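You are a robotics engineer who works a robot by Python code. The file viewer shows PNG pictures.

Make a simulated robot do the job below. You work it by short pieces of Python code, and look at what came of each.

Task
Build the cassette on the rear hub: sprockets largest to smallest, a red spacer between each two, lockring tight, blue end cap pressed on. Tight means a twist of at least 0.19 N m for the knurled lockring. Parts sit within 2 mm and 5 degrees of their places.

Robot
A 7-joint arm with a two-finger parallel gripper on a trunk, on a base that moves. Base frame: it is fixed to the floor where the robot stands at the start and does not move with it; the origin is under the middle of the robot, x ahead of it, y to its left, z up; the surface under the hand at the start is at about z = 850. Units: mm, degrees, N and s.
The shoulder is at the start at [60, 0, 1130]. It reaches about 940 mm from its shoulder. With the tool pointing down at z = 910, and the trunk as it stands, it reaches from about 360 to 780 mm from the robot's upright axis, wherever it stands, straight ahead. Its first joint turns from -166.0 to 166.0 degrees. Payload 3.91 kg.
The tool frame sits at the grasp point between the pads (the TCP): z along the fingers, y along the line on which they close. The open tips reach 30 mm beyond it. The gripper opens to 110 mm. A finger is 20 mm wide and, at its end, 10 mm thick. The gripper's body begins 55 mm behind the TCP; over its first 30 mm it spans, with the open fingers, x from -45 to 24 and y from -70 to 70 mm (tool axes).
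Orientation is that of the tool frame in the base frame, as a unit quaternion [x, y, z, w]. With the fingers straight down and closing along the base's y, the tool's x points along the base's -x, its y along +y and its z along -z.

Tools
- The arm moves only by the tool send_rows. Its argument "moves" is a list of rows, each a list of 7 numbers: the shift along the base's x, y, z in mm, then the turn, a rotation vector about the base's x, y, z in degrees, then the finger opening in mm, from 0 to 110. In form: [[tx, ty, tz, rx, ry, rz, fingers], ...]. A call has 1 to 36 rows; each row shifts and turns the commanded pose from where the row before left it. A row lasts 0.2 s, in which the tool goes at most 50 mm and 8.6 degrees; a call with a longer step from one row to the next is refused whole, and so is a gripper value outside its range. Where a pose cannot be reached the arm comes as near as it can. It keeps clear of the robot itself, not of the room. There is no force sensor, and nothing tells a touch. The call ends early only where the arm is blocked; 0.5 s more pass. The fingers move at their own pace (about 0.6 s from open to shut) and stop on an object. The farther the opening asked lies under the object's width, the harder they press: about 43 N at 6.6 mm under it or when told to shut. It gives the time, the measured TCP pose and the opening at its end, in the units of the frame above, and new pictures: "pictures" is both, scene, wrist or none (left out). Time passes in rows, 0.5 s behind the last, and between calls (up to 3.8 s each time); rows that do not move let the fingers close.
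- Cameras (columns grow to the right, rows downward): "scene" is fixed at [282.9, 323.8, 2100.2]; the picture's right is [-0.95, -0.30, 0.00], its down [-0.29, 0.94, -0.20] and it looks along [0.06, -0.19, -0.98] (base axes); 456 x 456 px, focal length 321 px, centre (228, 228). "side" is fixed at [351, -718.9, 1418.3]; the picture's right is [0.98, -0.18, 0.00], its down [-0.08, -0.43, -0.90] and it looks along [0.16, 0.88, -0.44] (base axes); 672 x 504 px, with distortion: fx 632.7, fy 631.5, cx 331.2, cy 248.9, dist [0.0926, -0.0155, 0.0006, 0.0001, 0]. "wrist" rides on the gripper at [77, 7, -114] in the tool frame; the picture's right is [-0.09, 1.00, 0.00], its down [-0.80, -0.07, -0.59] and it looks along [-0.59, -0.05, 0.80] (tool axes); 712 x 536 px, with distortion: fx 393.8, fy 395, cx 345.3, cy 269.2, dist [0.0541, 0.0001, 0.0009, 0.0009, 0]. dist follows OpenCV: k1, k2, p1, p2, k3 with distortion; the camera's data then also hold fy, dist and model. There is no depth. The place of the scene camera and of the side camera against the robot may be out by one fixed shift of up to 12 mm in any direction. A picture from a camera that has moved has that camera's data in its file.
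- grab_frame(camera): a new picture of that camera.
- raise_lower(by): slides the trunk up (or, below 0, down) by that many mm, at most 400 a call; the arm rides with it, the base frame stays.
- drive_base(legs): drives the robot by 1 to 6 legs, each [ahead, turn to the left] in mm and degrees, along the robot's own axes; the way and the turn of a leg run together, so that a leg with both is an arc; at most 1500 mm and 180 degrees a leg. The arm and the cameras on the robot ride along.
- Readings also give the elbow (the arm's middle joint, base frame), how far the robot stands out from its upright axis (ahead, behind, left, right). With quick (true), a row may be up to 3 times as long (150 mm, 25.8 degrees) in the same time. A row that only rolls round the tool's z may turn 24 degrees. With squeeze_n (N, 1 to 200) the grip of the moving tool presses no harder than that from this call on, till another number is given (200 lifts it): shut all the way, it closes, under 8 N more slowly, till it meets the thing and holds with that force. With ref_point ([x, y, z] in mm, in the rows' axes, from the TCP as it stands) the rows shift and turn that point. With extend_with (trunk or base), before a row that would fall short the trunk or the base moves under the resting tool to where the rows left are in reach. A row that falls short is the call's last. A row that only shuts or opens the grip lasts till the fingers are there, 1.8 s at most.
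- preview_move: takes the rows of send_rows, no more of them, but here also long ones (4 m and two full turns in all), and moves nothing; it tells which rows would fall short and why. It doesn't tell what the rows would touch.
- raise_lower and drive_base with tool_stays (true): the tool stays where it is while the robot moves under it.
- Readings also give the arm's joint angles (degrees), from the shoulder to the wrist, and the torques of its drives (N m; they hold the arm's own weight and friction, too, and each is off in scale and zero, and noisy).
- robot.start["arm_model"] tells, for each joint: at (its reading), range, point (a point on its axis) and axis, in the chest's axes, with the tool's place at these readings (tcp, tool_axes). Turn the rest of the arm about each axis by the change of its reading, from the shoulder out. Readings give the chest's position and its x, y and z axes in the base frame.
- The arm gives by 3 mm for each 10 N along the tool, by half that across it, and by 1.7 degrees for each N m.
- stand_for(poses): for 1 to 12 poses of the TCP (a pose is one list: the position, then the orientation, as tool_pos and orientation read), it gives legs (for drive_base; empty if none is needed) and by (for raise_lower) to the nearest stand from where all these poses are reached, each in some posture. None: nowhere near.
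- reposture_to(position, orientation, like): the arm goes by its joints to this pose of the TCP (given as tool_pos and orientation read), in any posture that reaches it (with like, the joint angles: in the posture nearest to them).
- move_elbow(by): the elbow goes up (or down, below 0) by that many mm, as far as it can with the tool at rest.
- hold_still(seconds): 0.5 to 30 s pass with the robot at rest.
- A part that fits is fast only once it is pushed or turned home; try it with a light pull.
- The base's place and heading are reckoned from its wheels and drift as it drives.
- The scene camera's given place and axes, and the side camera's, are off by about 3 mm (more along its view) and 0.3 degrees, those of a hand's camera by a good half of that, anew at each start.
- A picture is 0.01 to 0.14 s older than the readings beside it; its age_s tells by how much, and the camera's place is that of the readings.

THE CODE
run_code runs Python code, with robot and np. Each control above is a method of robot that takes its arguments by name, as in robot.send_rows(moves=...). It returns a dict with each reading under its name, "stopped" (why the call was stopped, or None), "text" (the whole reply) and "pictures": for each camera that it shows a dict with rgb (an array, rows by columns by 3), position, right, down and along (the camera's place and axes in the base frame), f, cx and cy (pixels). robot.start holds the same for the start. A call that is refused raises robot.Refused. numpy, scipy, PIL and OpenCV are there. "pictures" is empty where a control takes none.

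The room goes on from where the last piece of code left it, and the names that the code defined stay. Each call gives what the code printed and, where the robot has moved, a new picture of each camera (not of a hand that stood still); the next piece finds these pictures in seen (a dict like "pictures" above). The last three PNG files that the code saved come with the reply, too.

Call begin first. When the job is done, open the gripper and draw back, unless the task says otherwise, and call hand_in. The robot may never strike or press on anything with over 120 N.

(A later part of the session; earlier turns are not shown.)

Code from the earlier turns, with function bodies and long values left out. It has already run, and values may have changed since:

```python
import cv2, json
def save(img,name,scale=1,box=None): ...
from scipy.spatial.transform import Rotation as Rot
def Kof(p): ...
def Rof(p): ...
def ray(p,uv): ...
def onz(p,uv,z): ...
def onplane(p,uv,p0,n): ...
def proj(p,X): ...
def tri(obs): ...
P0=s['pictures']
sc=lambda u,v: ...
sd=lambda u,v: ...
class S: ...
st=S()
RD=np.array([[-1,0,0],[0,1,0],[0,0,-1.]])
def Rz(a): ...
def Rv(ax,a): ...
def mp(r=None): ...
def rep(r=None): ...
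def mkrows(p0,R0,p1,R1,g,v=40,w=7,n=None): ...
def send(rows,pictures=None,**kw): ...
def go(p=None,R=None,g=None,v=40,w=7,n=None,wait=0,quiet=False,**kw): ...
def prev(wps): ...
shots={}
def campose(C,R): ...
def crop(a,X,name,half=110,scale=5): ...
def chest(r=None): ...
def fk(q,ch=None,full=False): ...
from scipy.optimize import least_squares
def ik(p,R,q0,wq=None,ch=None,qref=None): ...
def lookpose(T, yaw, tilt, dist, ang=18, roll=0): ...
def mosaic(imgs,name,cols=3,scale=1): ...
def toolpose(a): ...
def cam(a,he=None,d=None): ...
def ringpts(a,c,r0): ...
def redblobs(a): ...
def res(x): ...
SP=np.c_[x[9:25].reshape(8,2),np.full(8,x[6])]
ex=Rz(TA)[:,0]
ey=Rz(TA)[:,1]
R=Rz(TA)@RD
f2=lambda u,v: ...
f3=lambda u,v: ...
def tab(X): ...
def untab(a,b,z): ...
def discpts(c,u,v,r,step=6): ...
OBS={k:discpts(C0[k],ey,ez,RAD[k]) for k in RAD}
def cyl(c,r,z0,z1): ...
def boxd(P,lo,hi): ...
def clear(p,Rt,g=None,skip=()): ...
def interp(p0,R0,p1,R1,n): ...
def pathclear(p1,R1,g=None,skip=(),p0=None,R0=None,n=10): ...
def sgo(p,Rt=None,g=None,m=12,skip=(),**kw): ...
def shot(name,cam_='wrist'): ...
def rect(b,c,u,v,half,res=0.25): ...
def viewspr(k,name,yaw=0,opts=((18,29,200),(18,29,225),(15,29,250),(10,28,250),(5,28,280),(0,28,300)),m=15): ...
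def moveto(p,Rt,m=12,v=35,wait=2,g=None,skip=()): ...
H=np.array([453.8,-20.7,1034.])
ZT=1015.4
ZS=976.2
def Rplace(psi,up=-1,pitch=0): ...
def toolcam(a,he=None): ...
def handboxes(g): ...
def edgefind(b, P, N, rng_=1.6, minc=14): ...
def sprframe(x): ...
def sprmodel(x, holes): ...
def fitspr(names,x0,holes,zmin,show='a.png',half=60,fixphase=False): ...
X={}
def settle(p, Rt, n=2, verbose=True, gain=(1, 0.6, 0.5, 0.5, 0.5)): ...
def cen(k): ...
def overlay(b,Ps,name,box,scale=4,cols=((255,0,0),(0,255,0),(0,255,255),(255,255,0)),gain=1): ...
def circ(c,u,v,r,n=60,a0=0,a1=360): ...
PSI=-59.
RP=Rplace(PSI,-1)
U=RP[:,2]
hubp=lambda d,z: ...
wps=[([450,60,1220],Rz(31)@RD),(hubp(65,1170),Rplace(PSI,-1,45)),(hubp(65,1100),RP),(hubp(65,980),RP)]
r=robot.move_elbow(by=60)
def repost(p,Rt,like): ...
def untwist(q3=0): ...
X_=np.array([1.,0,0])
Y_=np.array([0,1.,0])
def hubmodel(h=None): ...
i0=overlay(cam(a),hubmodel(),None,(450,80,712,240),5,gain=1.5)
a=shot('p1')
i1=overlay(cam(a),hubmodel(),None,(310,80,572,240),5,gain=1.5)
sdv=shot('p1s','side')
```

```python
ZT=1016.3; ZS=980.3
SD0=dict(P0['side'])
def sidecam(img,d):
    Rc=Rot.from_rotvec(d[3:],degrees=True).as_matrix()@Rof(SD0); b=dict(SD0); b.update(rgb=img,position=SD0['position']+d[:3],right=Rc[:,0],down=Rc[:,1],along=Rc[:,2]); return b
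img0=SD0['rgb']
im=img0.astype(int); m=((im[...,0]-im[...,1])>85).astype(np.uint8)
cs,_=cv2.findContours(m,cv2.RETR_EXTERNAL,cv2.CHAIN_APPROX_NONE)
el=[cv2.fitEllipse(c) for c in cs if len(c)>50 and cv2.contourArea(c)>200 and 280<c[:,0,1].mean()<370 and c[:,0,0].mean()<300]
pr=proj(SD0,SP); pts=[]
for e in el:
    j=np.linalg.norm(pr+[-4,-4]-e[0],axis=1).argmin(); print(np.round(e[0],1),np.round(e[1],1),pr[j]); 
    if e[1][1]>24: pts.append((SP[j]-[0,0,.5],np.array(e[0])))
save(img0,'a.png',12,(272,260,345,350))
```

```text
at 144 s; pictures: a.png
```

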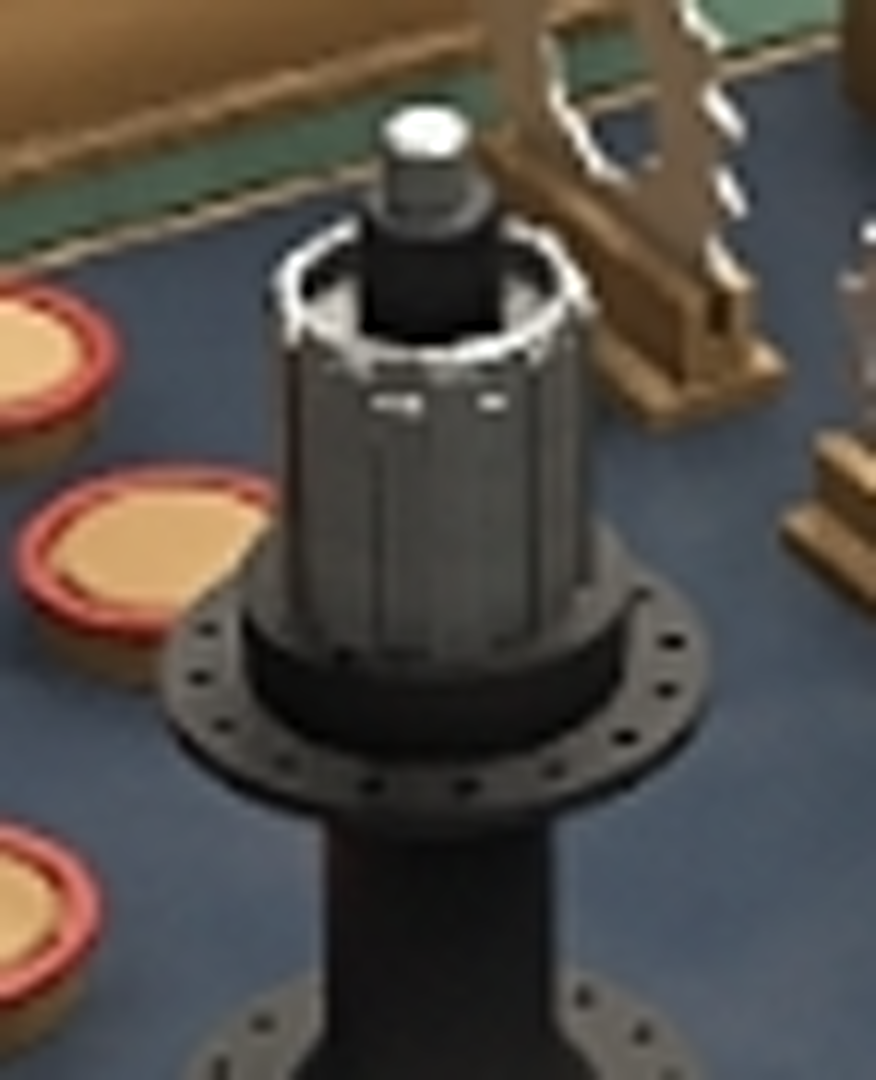

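```python
pts=[([H[0],H[1],ZT],(307.46,283.46),3),([H[0],H[1],1034.4],(307.12,270.37),2)]
for j,uv in zip([0,1,3,4,5,6,7],[sd(318,468),sd(193,508),sd(266,410),sd(147,447),sd(328,328),sd(219,358),sd(103,395)]): pts.append((SP[j],uv,.7))
pts.append((untab(*X['B1'][:3]),sd(1115,450),.5))
f=lambda d:np.concatenate([(proj(sidecam(img0,d),P)-uv)*w for P,uv,w in pts]+[d[:3]/10*.5,d[3:]/.3*.5])
so=least_squares(f,np.zeros(6)); SDd=so.x; print(SDd,so.fun)
def holecents(img,near,rad=75):
    g=img.astype(float).min(2); m=(g>190).astype(np.uint8)
    n,lab,stt,ce=cv2.connectedComponentsWithStats(1-m,connectivity=4); out=[]
    for i in range(1,n):
        if 15<stt[i,4]<500 and np.linalg.norm(ce[i]-near)<rad:
            mm=cv2.dilate((lab==i).astype(np.uint8),np.ones((3,3))).astype(bool)
            w=np.clip((235-g)/(235-130),0,1)*mm; yy,xx=np.nonzero(w); ww=w[yy,xx]
            out.append(((xx*ww).sum()/ww.sum(),(yy*ww).sum()/ww.sum(),ww.sum()))
    return np.array(out)
def sidemeas(name,ztop,rh):
    b=sidecam(shots[name]['rgb'],SDd); hc=holecents(b['rgb'],proj(b,[H[0],H[1],ztop]))
    P=np.atleast_2d(onz(b,hc[:,:2],ztop))[:,:2]-H[:2]; r=np.linalg.norm(P,axis=1)
    bore=P[r<8]; P=P[(abs(r-rh)<4)]
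    ang=np.degrees(np.arctan2(P[:,1],P[:,0])); k=np.round((ang-11)/40)
    so=least_squares(lambda x:(P-x[:2]-x[2]*np.c_[np.cos(np.radians(x[3]+40*k)),np.sin(np.radians(x[3]+40*k))]).ravel(),[0,0,rh,11],loss='soft_l1',f_scale=.3)
    print('holes',len(P),'centre',so.x[:2],'r',so.x[2],'phase(11)',so.x[3],'rms',so.fun.std(),'bore',bore)
    return so.x
sidemeas('p1s',1046,45)
```

```text
[ 5.86  0.31 -3.86 -0.29  0.25 -0.25] [-0.08 -0.77  0.06  0.72  0.16  0.02  0.48  0.32  0.06  0.25 -0.03  0.33 -0.28 -0.12 -0.1   0.3   0.02 -0.41 -0.12  0.92  0.29  0.02 -0.19 -0.49
  0.42 -0.41]
holes 7 centre [-0.15  0.45] r 44.765669281716924 phase(11) 10.004439181437748 rms 0.2522734092329742 bore [[-0.42  0.18]]
at 144 s; pictures: none, as the robot has not moved
```

```python
RP2=Rz(0.6)@RP; U2=RP2[:,2]
def hp(d,z,Rt,off=(0,0)): return np.array([H[0]+off[0],H[1]+off[1],z])-Rt[:,2]*d
def hubview(name,d,box=None,scale=6,extra=()):
    a=shot(name); b=cam(a); u=proj(b,[H[0],H[1],ZT]).astype(int)
    box=box or (u[0]-60,u[1]-70,u[0]+90,u[1]+75)
    return overlay(b,hubmodel()+list(extra),None,box,scale,gain=1.4)
def sideview(name,box=(237,225,381,345),scale=6):
    a=shot(name,'side'); x0,y0,x1,y1=box
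    return cv2.resize(a['rgb'][y0:y1,x0:x1],None,fx=scale,fy=scale,interpolation=cv2.INTER_CUBIC)
go(hp(65,1020,RP2,(.1,-.3)),RP2,v=6,wait=2)
i0=hubview('p2',65); i1=sideview('p2s'); mosaic([i0,i1],'a.png',2); sidemeas('p2s',1021,45)
```

```text
t 145.9 pos [ 420.8   34.2 1020.1] err [ 0.96 -0.16  0.1 ] rerr [-0.07  0.23  0.17] g 1.2 q [-31.2, 45.4, 8.8, 136.0, -84.2, 96.0, 91.5] stop None
holes 7 centre [1.13 0.66] r 44.728670323055034 phase(11) 10.993896951495358 rms 0.21608585647930267 bore [[1.02 1.64]]
at 146 s; pictures: scene, wrist, side, a.png
```

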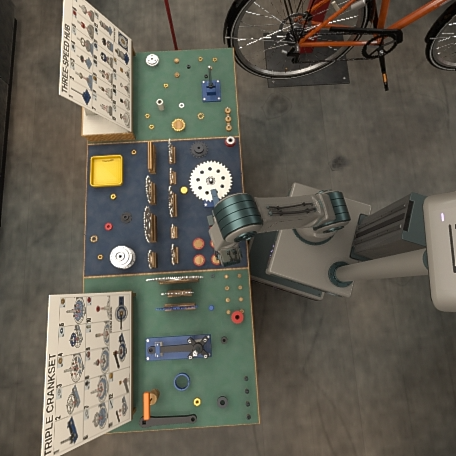

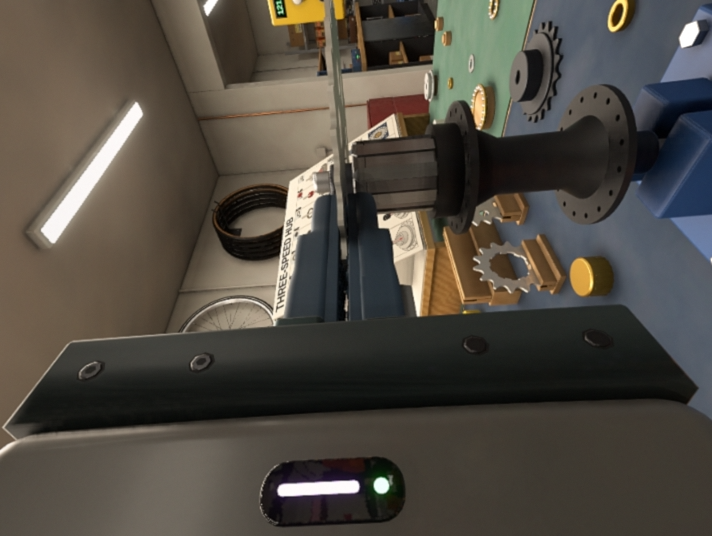

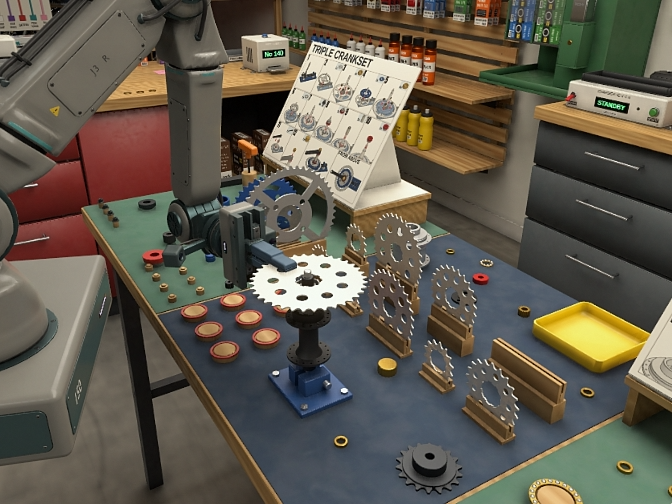

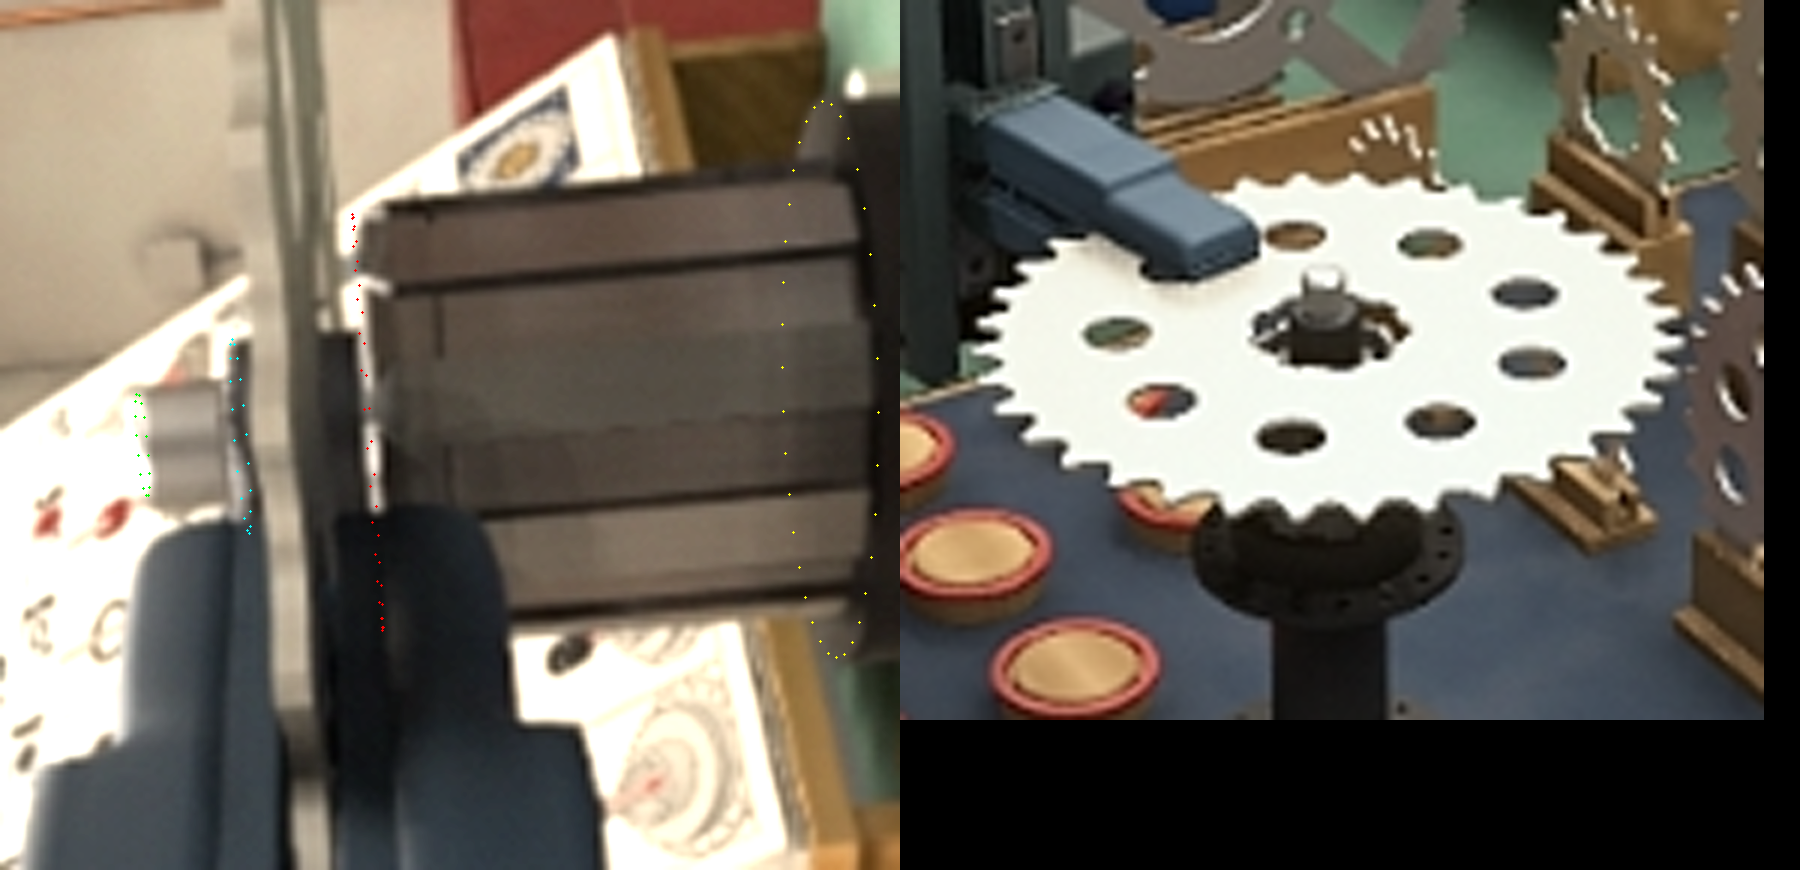

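```python
def est(a): return toolpose(a)[0]+a['d'][:3]
def cerr(name,d):
    a=shots[name]; Rm=Rot.from_rotvec(a['d'][3:],degrees=True).as_matrix()@toolpose(a)[1]
    c=est(a)+Rm[:,2]*d; return np.r_[c[:2]-H[:2],c[2]]
go(st.p+[-1.1,0.1,-1],wait=2)
i0=hubview('p3',65); i1=sideview('p3s'); print(cerr('p3',65)); sidemeas('p3s',1020.3,45)
go(st.p+[0,0,-4],v=1,wait=2)
i2=hubview('p4',65); i3=sideview('p4s'); print(cerr('p4',65)); sidemeas('p4s',1016.3,45)
mosaic([i0,i1,i2,i3],'a.png',2,.9)
```

```text
t 146.6 pos [ 418.6   34.1 1017.7] err [-0.14 -0.36 -1.3 ] rerr [-0.02  0.08  0.17] g 1.2 q [-31.3, 45.6, 8.9, 136.2, -84.0, 96.0, 92.0] stop None
[  -0.66   -0.69 1017.96]
holes 7 centre [-1.04 -1.39] r 44.51761904477596 phase(11) 10.776650912033249 rms 0.3281282520401507 bore [[-0.38  0.64]]
t 147.9 pos [ 418.3   34.3 1016.6] err [-0.44 -0.16  1.6 ] rerr [-0.42 -0.29  0.09] g 1.2 q [-31.5, 46.4, 8.6, 135.8, -84.0, 96.5, 92.5] stop None
[  -1.      0.07 1016.83]
holes 7 centre [-0.22  3.63] r 44.64440740858384 phase(11) 11.199603790372883 rms 0.3560062481677773 bore [[0.45 6.66]]
at 148 s; pictures: scene, wrist, side, a.png
```

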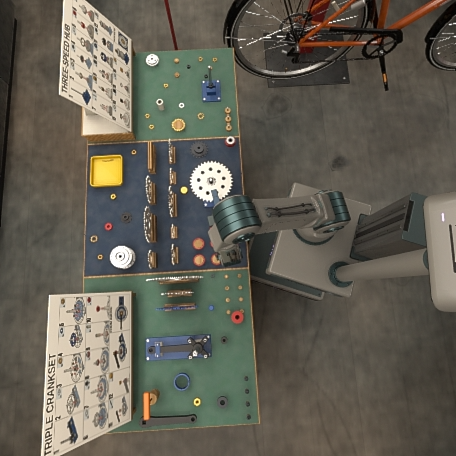

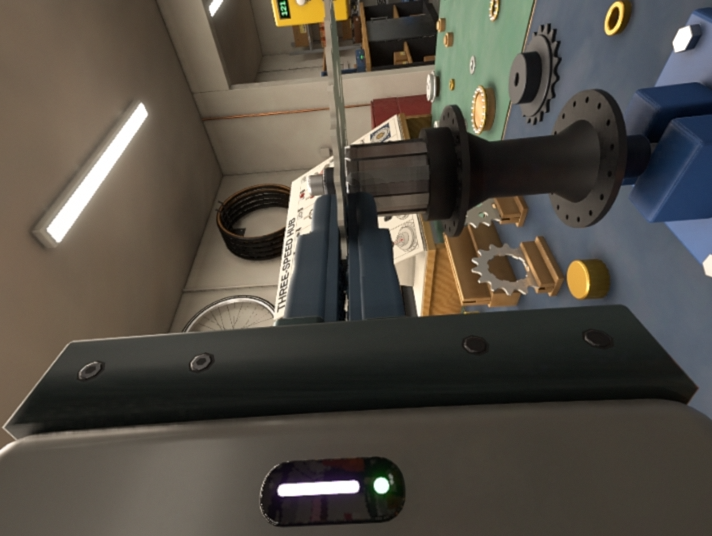

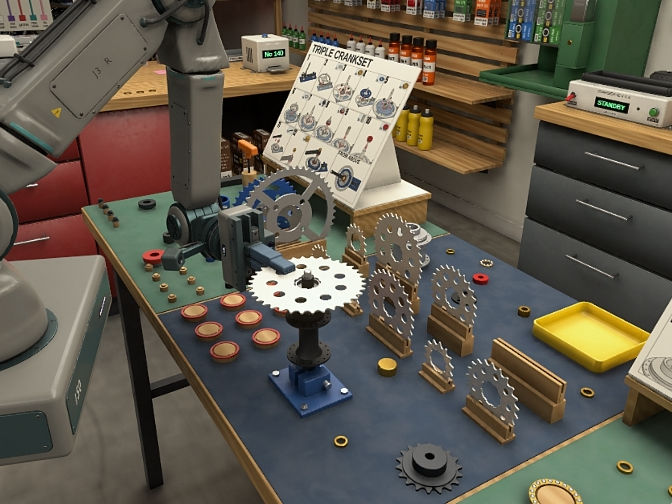

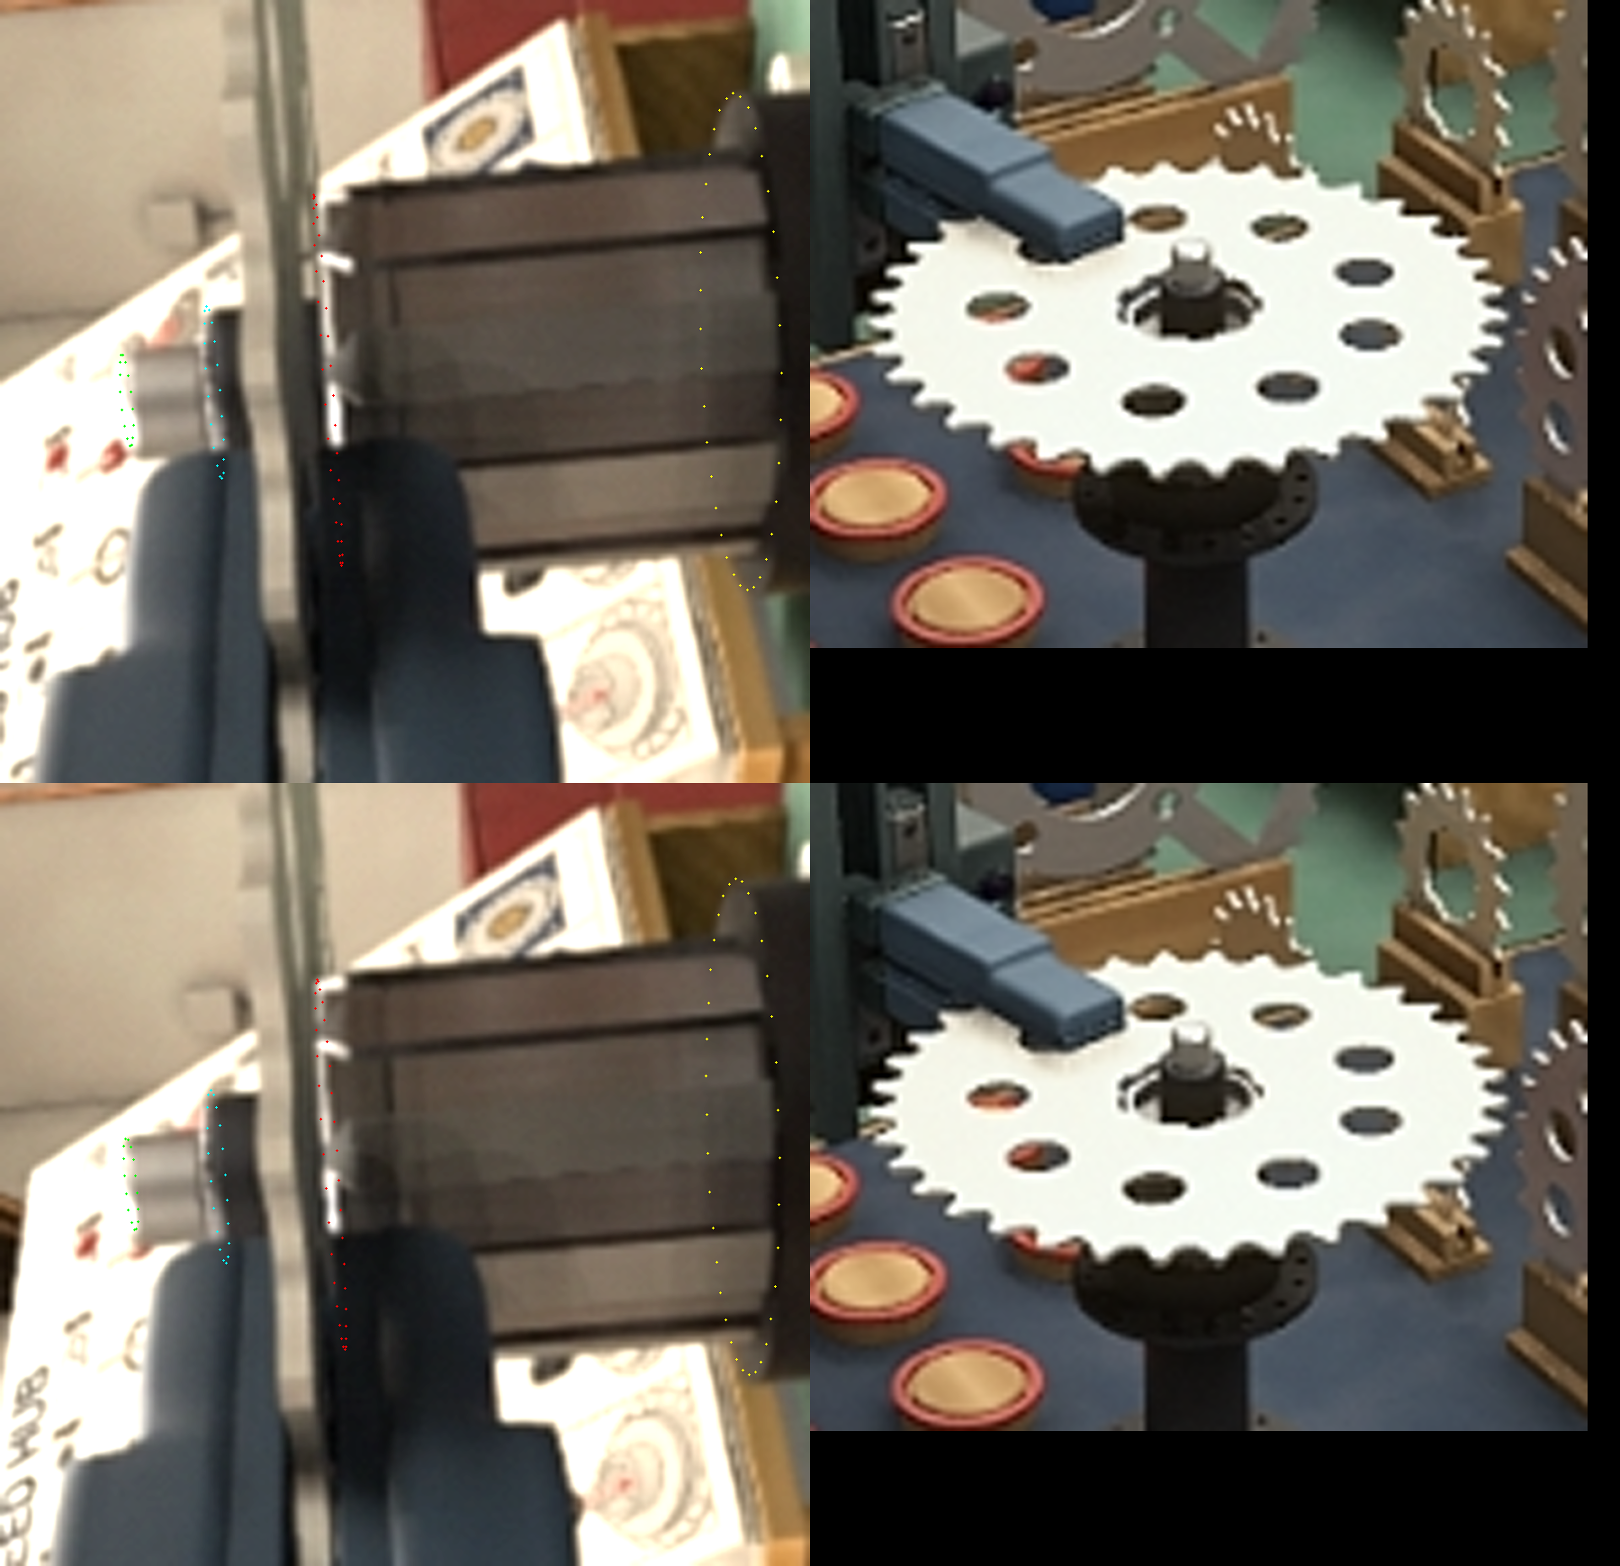

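```python
def spiral(rmax=1.5,turns=3,n=30,dz=0,c=(0,0),yaw=0):
    t=np.linspace(0,1,n+1); r=rmax*np.minimum(1,np.minimum(t*1.4+.1,(1-t)*8)); r[0]=0
    P=np.c_[r*np.cos(2*np.pi*turns*t)+c[0]*np.minimum(t*8,1),r*np.sin(2*np.pi*turns*t)+c[1]*np.minimum(t*8,1),dz*t]
    rows=[list(d)+[0,0,0,st.g] for d in np.diff(P,axis=0)]+[[0,0,0,0,0,0,st.g]]
    send(rows); rep()
spiral(1.2,3,30,-.5,(.6,0))
i2=hubview('p5',65); i3=sideview('p5s'); print(cerr('p5',65)); sidemeas('p5s',1018.3,45)
mosaic([i2,i3],'a.png',2,.9)
```

```text
t 154.2 pos [ 420.5   32.2 1015.2] err [ 1.16 -2.26  0.7 ] rerr [0.03 0.18 0.07] g 1.2 q [-31.3, 46.3, 8.6, 135.8, -84.1, 95.9, 92.3] stop None
[   0.13   -1.93 1015.19]
holes 6 centre [-0.38 -4.42] r 44.55179827690667 phase(11) 10.894082675971568 rms 0.2056082613262235 bore []
at 154 s; pictures: scene, wrist, side, a.png
```

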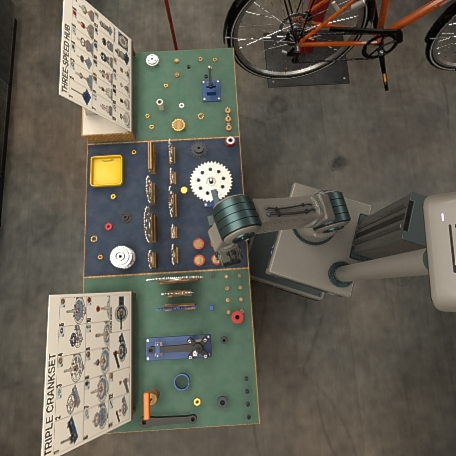

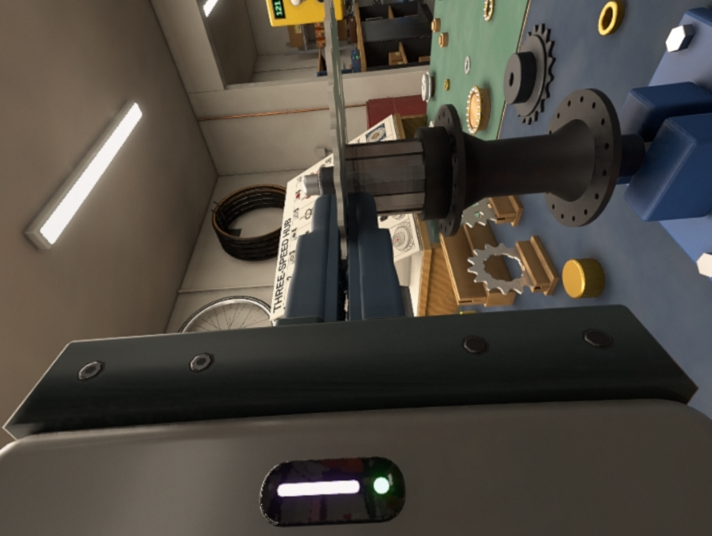

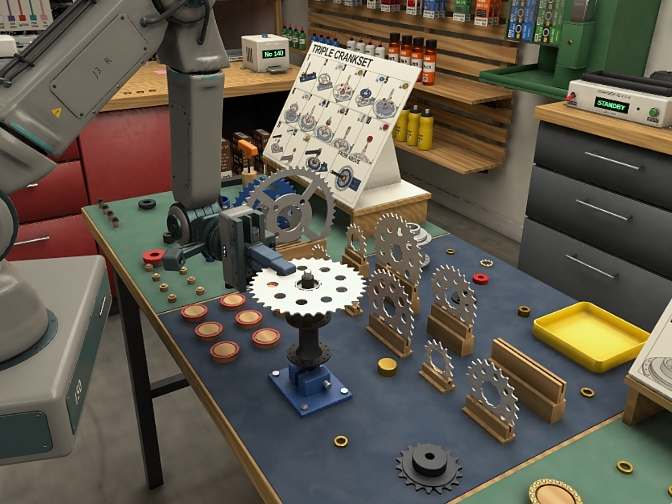

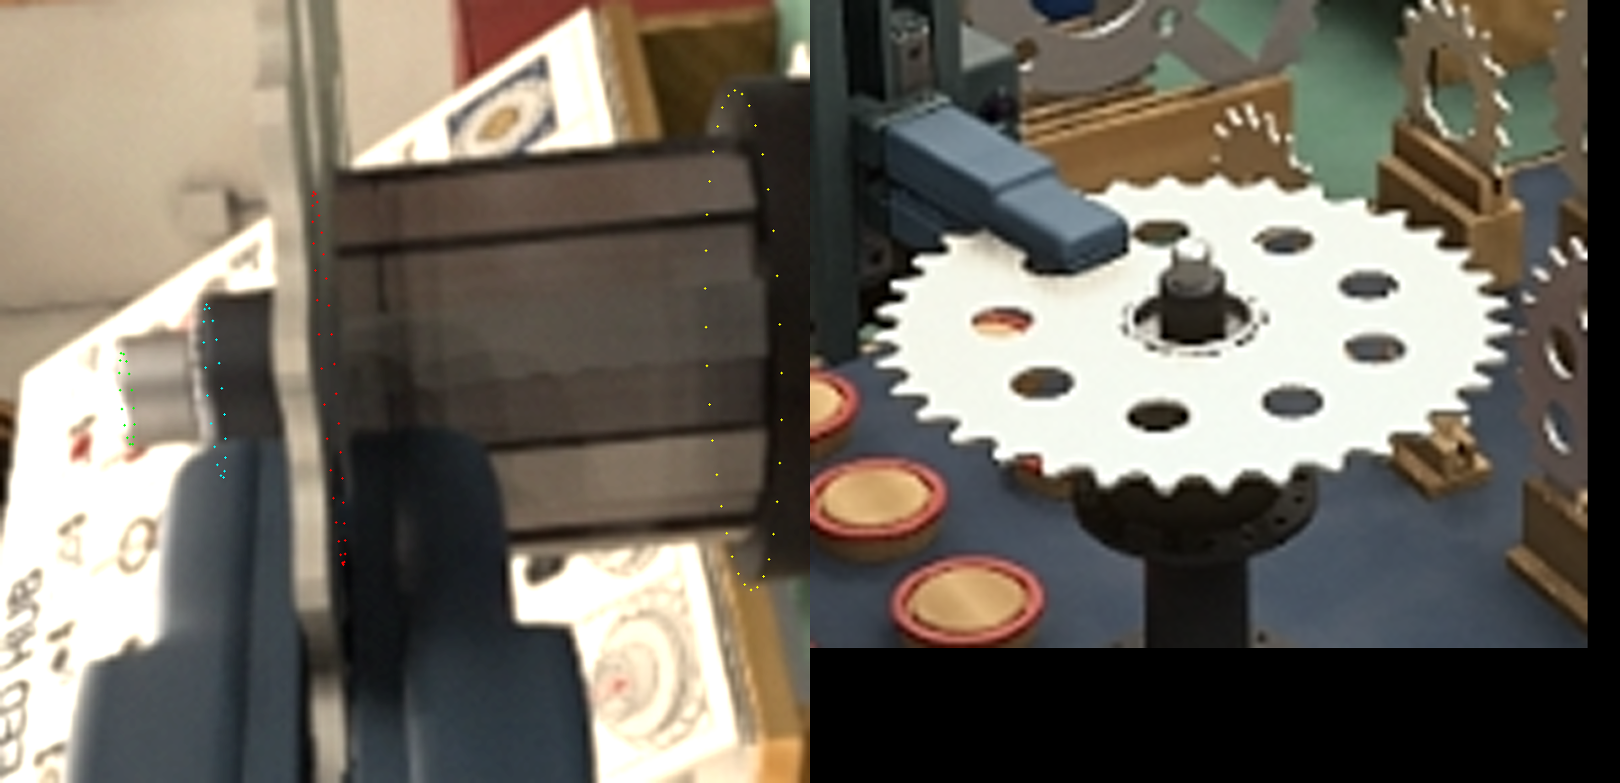

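```python
for z in (1010,1002,992,983):
    go(np.r_[st.p[:2],z],v=2,wait=1); shot('p6'); c=cerr('p6',65); print(c)
    if c[2]>z+2.5: break
i2=hubview('p6',65); i3=sideview('p6s',(237,245,381,365)); sidemeas('p6s',c[2]+1,45)
mosaic([i2,i3],'a.png',2,.9)
```

```text
t 155.2 pos [ 420.    34.3 1010.1] err [ 0.66 -0.16  0.1 ] rerr [ 0.01  0.26 -0.01] g 1.2 q [-31.4, 47.0, 8.5, 135.5, -84.1, 95.9, 92.7] stop None
[  -0.29   -0.15 1010.76]
t 156.5 pos [ 419.8   33.7 1001.8] err [ 0.46 -0.76 -0.2 ] rerr [ 0.06  0.1  -0.01] g 1.2 q [-31.6, 48.5, 8.3, 135.0, -84.1, 95.8, 93.7] stop None
[   0.24   -0.62 1001.69]
t 157.8 pos [419.8  34.1 991.6] err [ 0.46 -0.36 -0.4 ] rerr [ 0.01  0.26 -0.01] g 1.2 q [-31.7, 50.3, 8.1, 134.4, -84.2, 95.7, 94.8] stop None
[  0.27  -0.93 991.26]
t 159.1 pos [420.9  34.4 983.5] err [ 1.56 -0.06  0.5 ] rerr [ 0.01  0.26 -0.01] g 1.2 q [-31.9, 52.0, 7.9, 133.6, -84.3, 95.6, 95.8] stop None
[  0.41  -0.68 983.75]
holes 6 centre [-0.04 -0.44] r 44.67783825851067 phase(11) 10.676671462950974 rms 0.22574319866387313 bore []
at 159 s; pictures: scene, wrist, side, a.png
```

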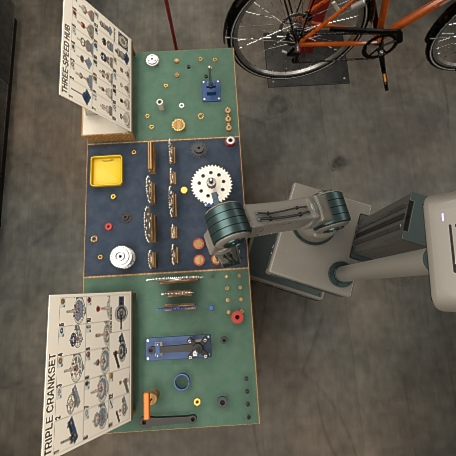

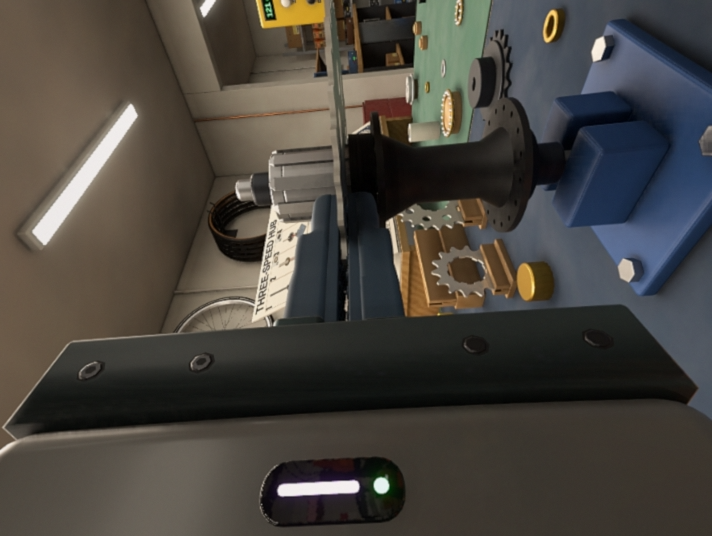

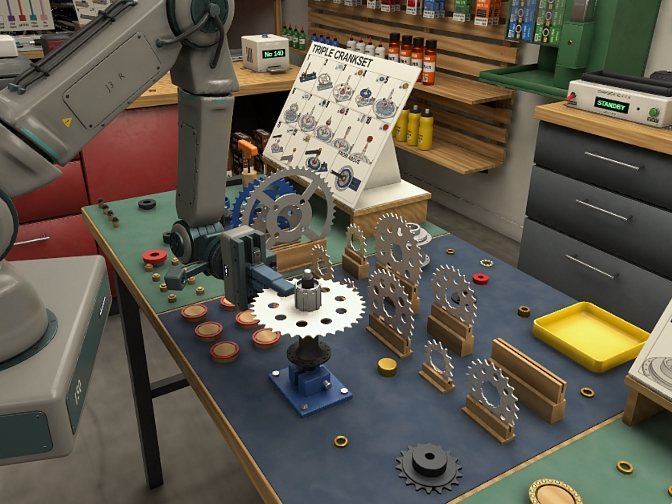

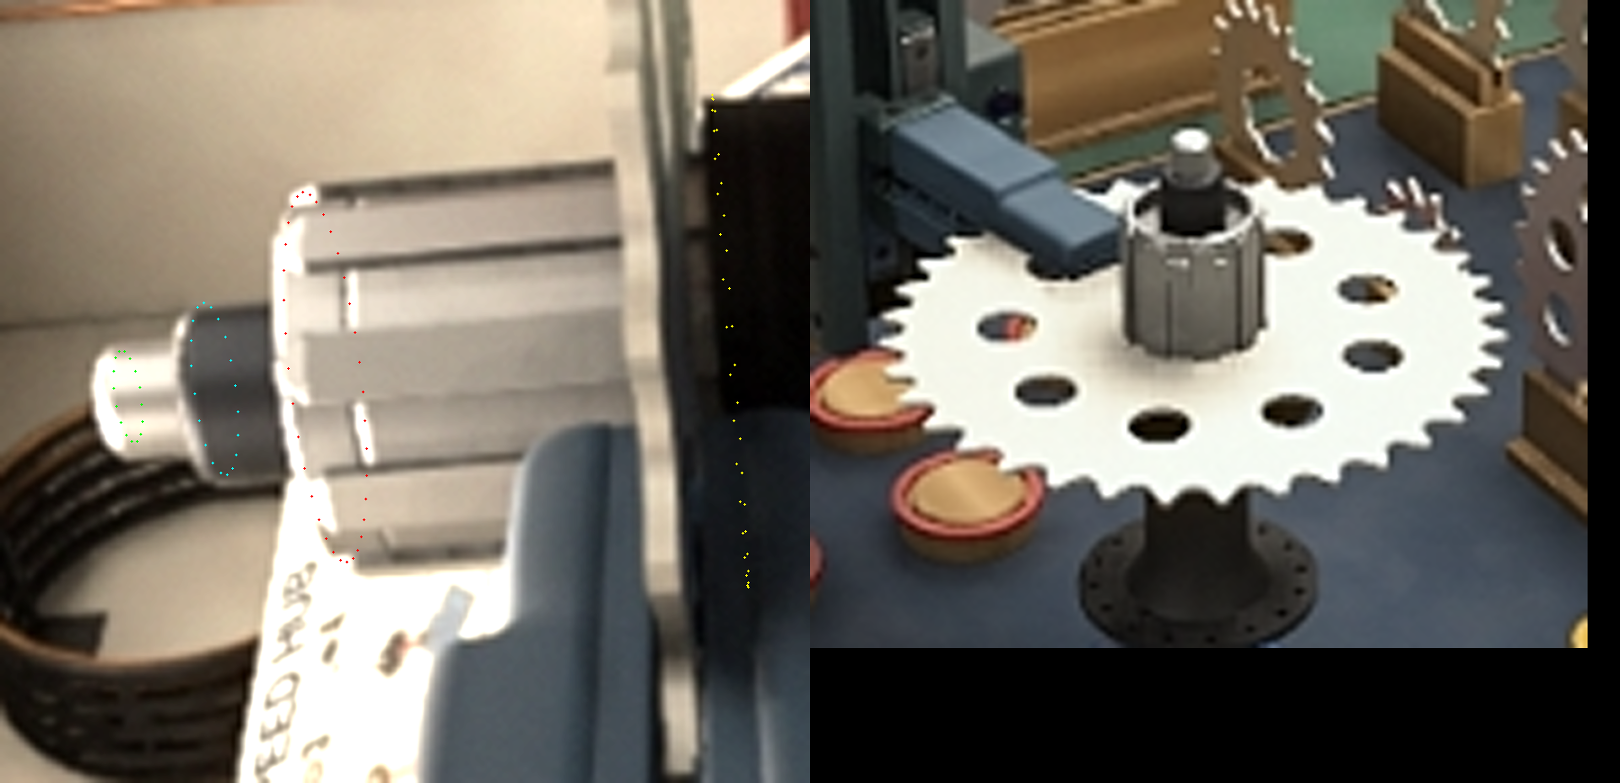

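```python
go(np.r_[st.p[:2],980.7],v=1,wait=1)
go(g=10,wait=3)
go(st.p-U*62,v=10,wait=1)
i2=hubview('p7',65); i3=sideview('p7s',(237,245,381,365)); sidemeas('p7s',ZS+2,45)
mosaic([i2,i3],'a.png',2,.9)
```

```text
t 160.0 pos [420.3  32.4 981.7] err [ 0.96 -2.06  1.  ] rerr [-0.07  0.23 -0.34] g 1.2 q [-31.9, 52.3, 7.8, 133.3, -84.1, 95.6, 95.8] stop None
t 161.2 pos [420.8  32.  981.5] err [ 1.46 -2.46  0.8 ] rerr [-0.14  0.21 -0.17] g 10.4 q [-31.8, 52.3, 7.8, 133.3, -84.2, 95.6, 95.8] stop None
t 163.0 pos [387.9  87.2 980. ] err [ 0.49 -0.41 -0.7 ] rerr [-0.14  0.21 -0.17] g 10.4 q [-37.1, 53.2, 13.2, 131.0, -75.5, 99.4, 95.8] stop None
holes 7 centre [-0.13 -0.3 ] r 44.64088558079871 phase(11) 10.683811664132538 rms 0.32653863640475955 bore []
at 163 s; pictures: scene, wrist, side, a.png
```

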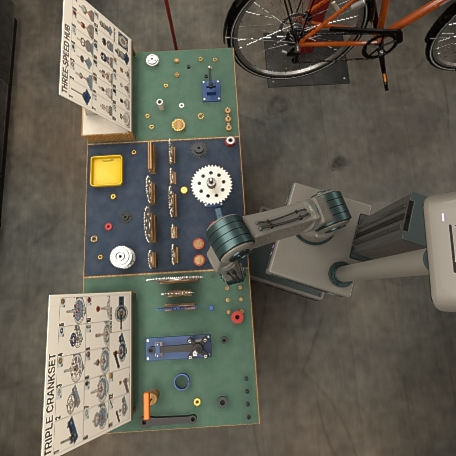

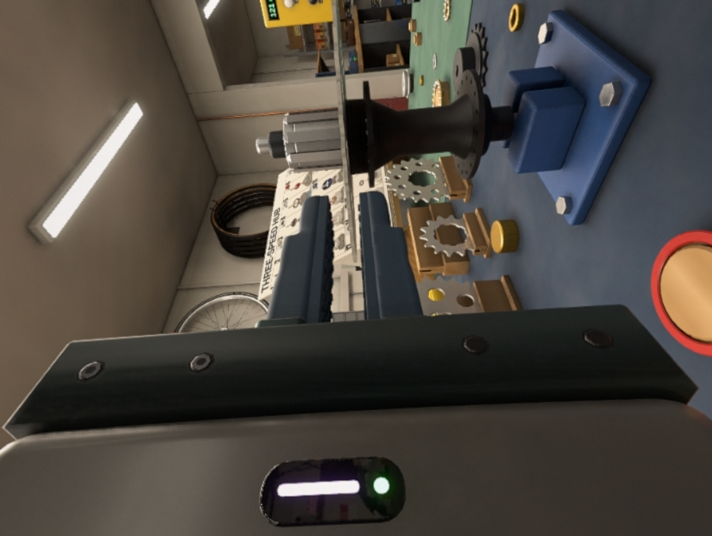

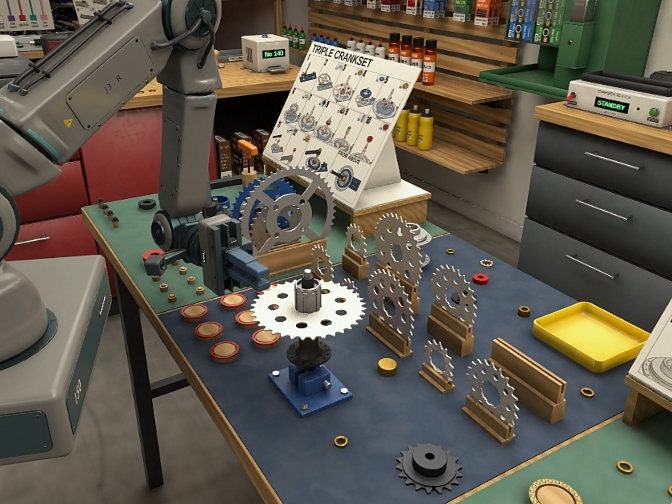

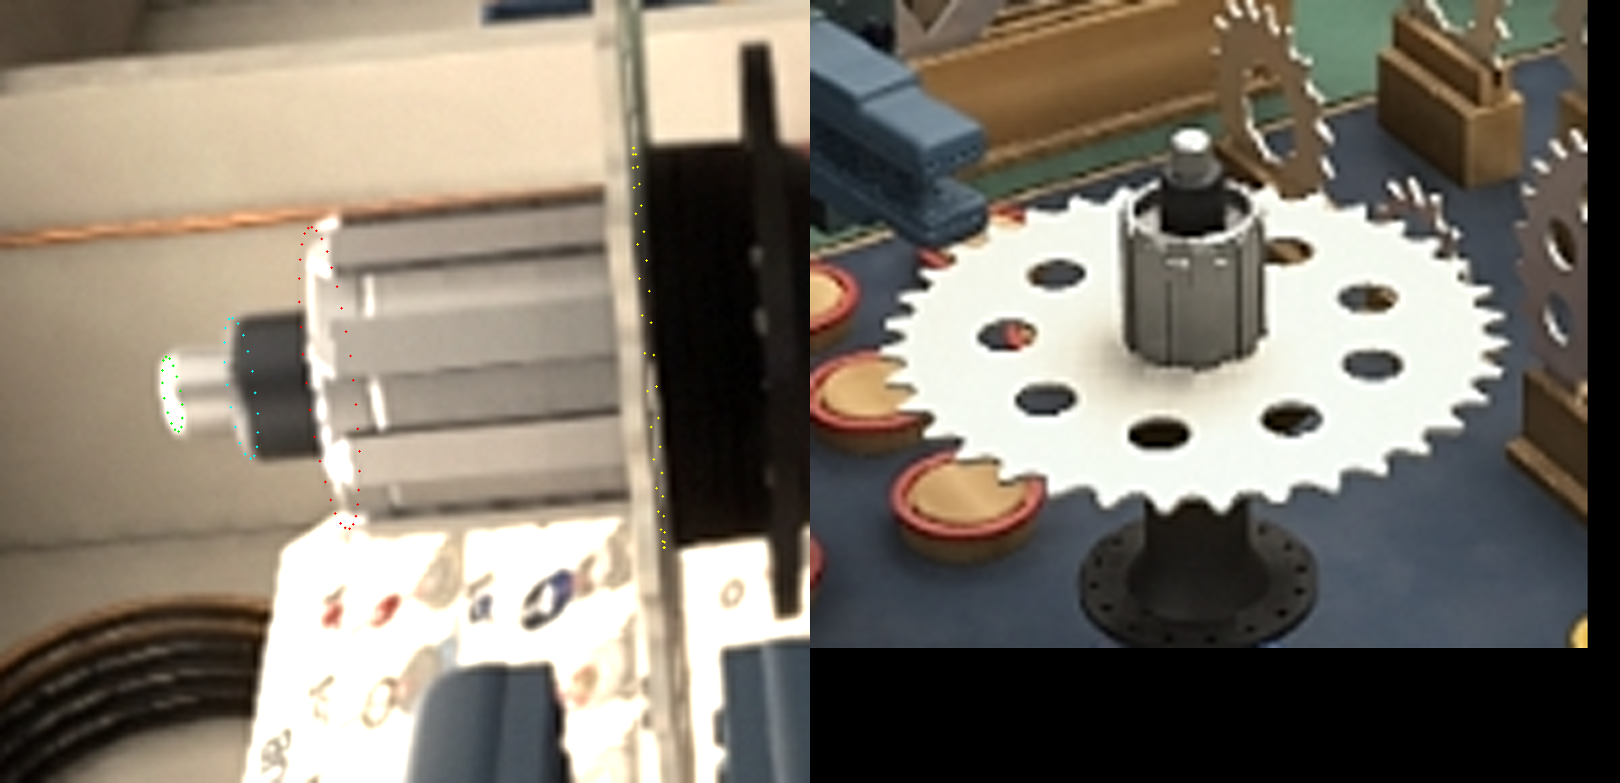

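```python
del OBS['B1']; OBS['s1']=discpts([H[0],H[1],981.3],ex,ey,84)
def backup(look=True):
    go(st.p+[0,0,1090-st.p[2]],v=30,quiet=True)
    go(hubp(110,1130),Rplace(PSI,-1,45),w=7.5,quiet=True)
    go([400,100,1110],Rz(31)@RD,w=7.5)
backup()
def spacerfit(name,c0,r0=21.5,z=None):
    a=shots[name]; c=np.array(c0,float); b=cam(a)
    for it in range(2):
        e=ringpts(a,c,r0); d=ray(b,e); o=b['position']
        def f(x):
            zz=x[2] if z is None else z
            rs=[np.linalg.norm(o[:2]+d[:,:2]*((k-o[2])/d[:,2])[:,None]-x[:2],axis=1) for k in (zz,zz-.92)]
            return np.r_[np.minimum(*rs)-21.53,(x[2]-c0[2])*0.01]
        so=least_squares(f,c,loss='soft_l1',f_scale=.15); c=so.x.copy()
        if z is not None: c[2]=z
    return c,len(e),so.fun.std()
j=0
go(SP[j]+[0,0,60],R,g=54,v=30,wait=1); settle(SP[j]+[0,0,60],R)
a=shot('q0'); print(spacerfit('q0',SP[j]),spacerfit('q0',SP[j],z=SP[j][2]),SP[j]); save(a['rgb'],'a.png',4,(220,60,480,280))
```

```text
t 168.0 pos [ 401.2   99.7 1112. ] err [ 1.2 -0.3  2. ] rerr [ 0.06 -0.22 -0.04] g 10.4 q [-5.8, 3.2, 10.8, 125.8, -0.8, 51.0, -13.9] stop None
t 170.1 pos [405.7 101.1 919.3] err [ 1.13 -1.19 -1.12] rerr [-0.11 -0.02 -0.11] g 53.6 q [-12.0, 28.8, 5.0, 133.2, -7.7, 18.2, 2.7] stop None
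settled err [-0.09 -0.21  0.69] [0.   0.   0.02]
(array([405.19, 101.78, 860.76]), 48, np.float64(0.04759671459712357)) (array([405.34, 101.82, 860.42]), 48, np.float64(0.048237263531653335)) [404.57 102.29 860.42]
at 172 s; pictures: scene, wrist, side, a.png
```

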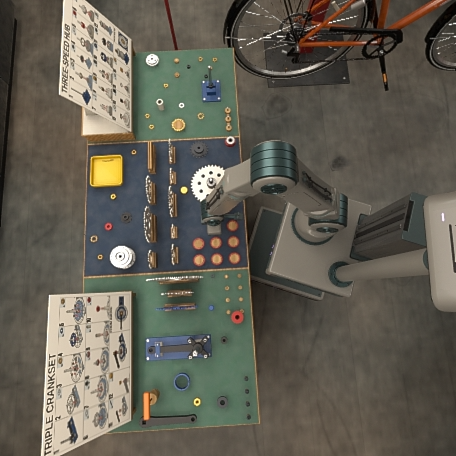

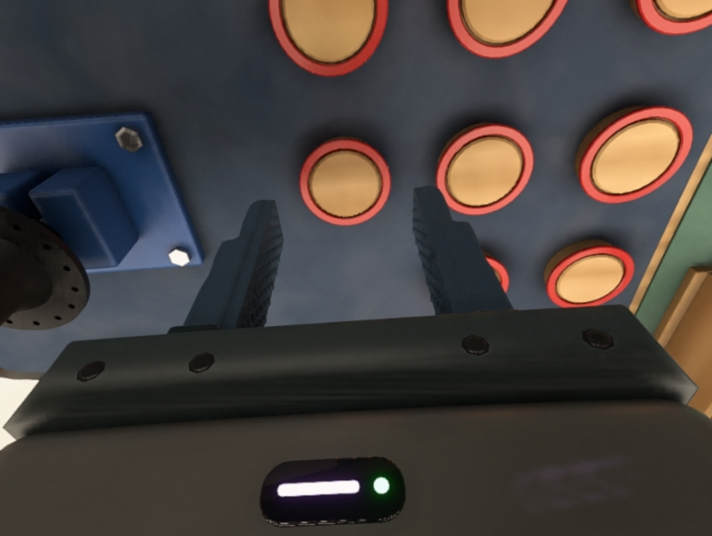

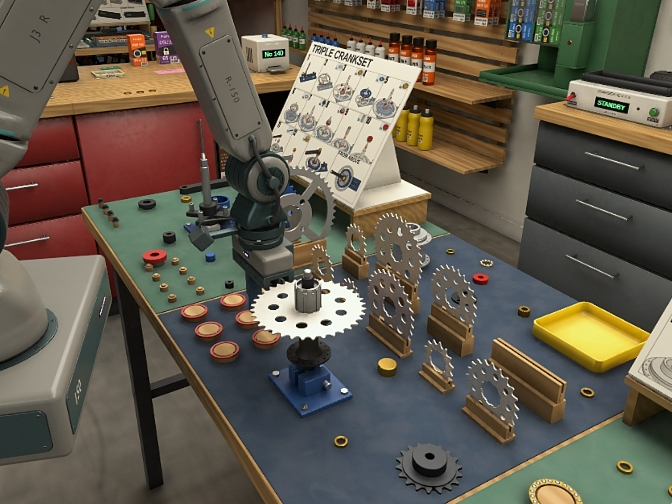

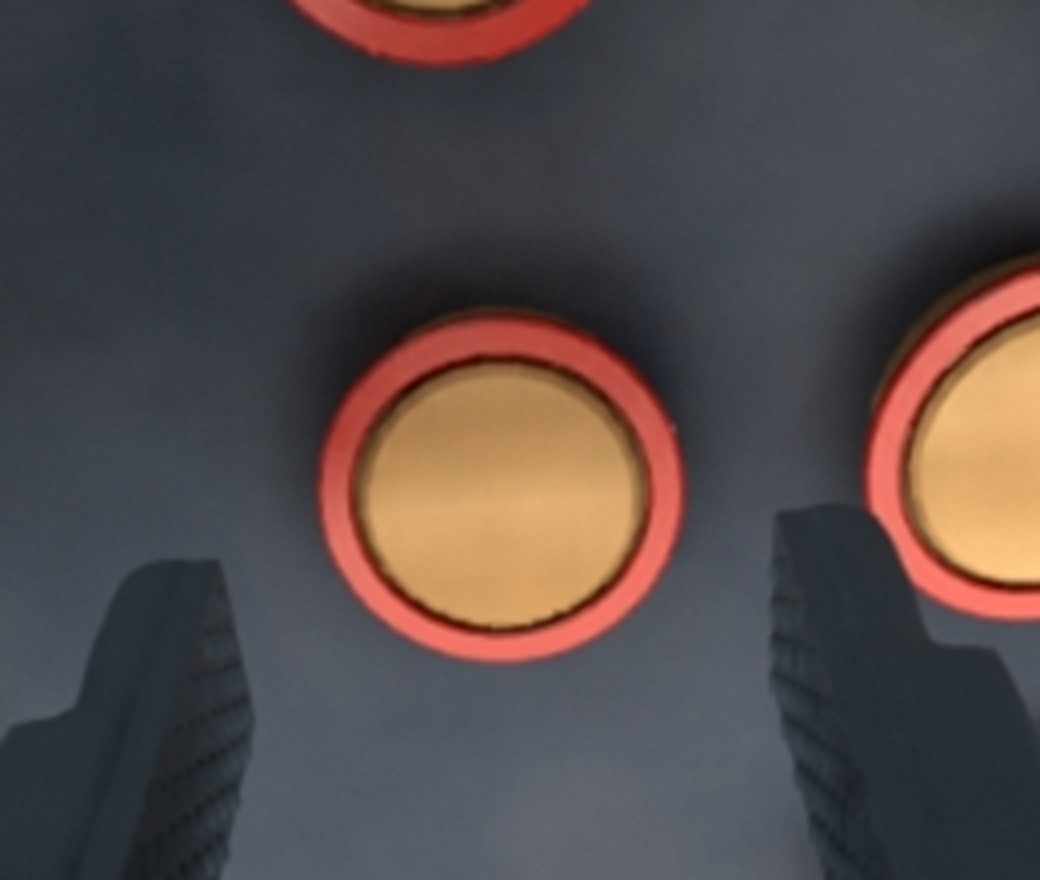

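```python
i3=sideview('q0s',(217,225,381,365)); sidemeas('q0s',ZS+2,45)
print(tab(st.p), clear(st.p,st.R,54))
a=shots['q0']; b=toolcam(a)
print(onplane(b,[(72,342),(630,305)],[0,0,-55],np.array([0,0,1.])), onplane(b,[(5,430),(695,388)],[24,0,0],np.array([1,0,0.])))
d=np.abs(shots['q0s']['rgb'].astype(int)-shots['p7s']['rgb']).astype(np.uint8)
mosaic([i3,cv2.resize(d[225:365,217:381],None,fx=6,fy=6)],'a.png',2,.9)
print(st.last['joint torques'])
b=sidecam(shots['p7s']['rgb'],SDd); save(rect(b,[H[0],H[1],ZS+2],ex,ey,100,.25),'b.png')
```

```text
holes 7 centre [-0.1  -0.26] r 44.63413705039801 phase(11) 10.644514753745126 rms 0.35184606196526935 bore []
[ -1.98 132.46 920.42] (np.float64(-5.9), 's1', 'body')
[[ 22.5  -54.57 -55.  ]
 [ 22.54  55.72 -55.  ]] [[ 24.   -52.77 -75.09]
 [ 24.    53.15 -74.46]]
[0.11, -14.45, 1.01, -2.89, 0.07, 0.04, 0.04]
at 172 s; pictures: a.png, b.png
```

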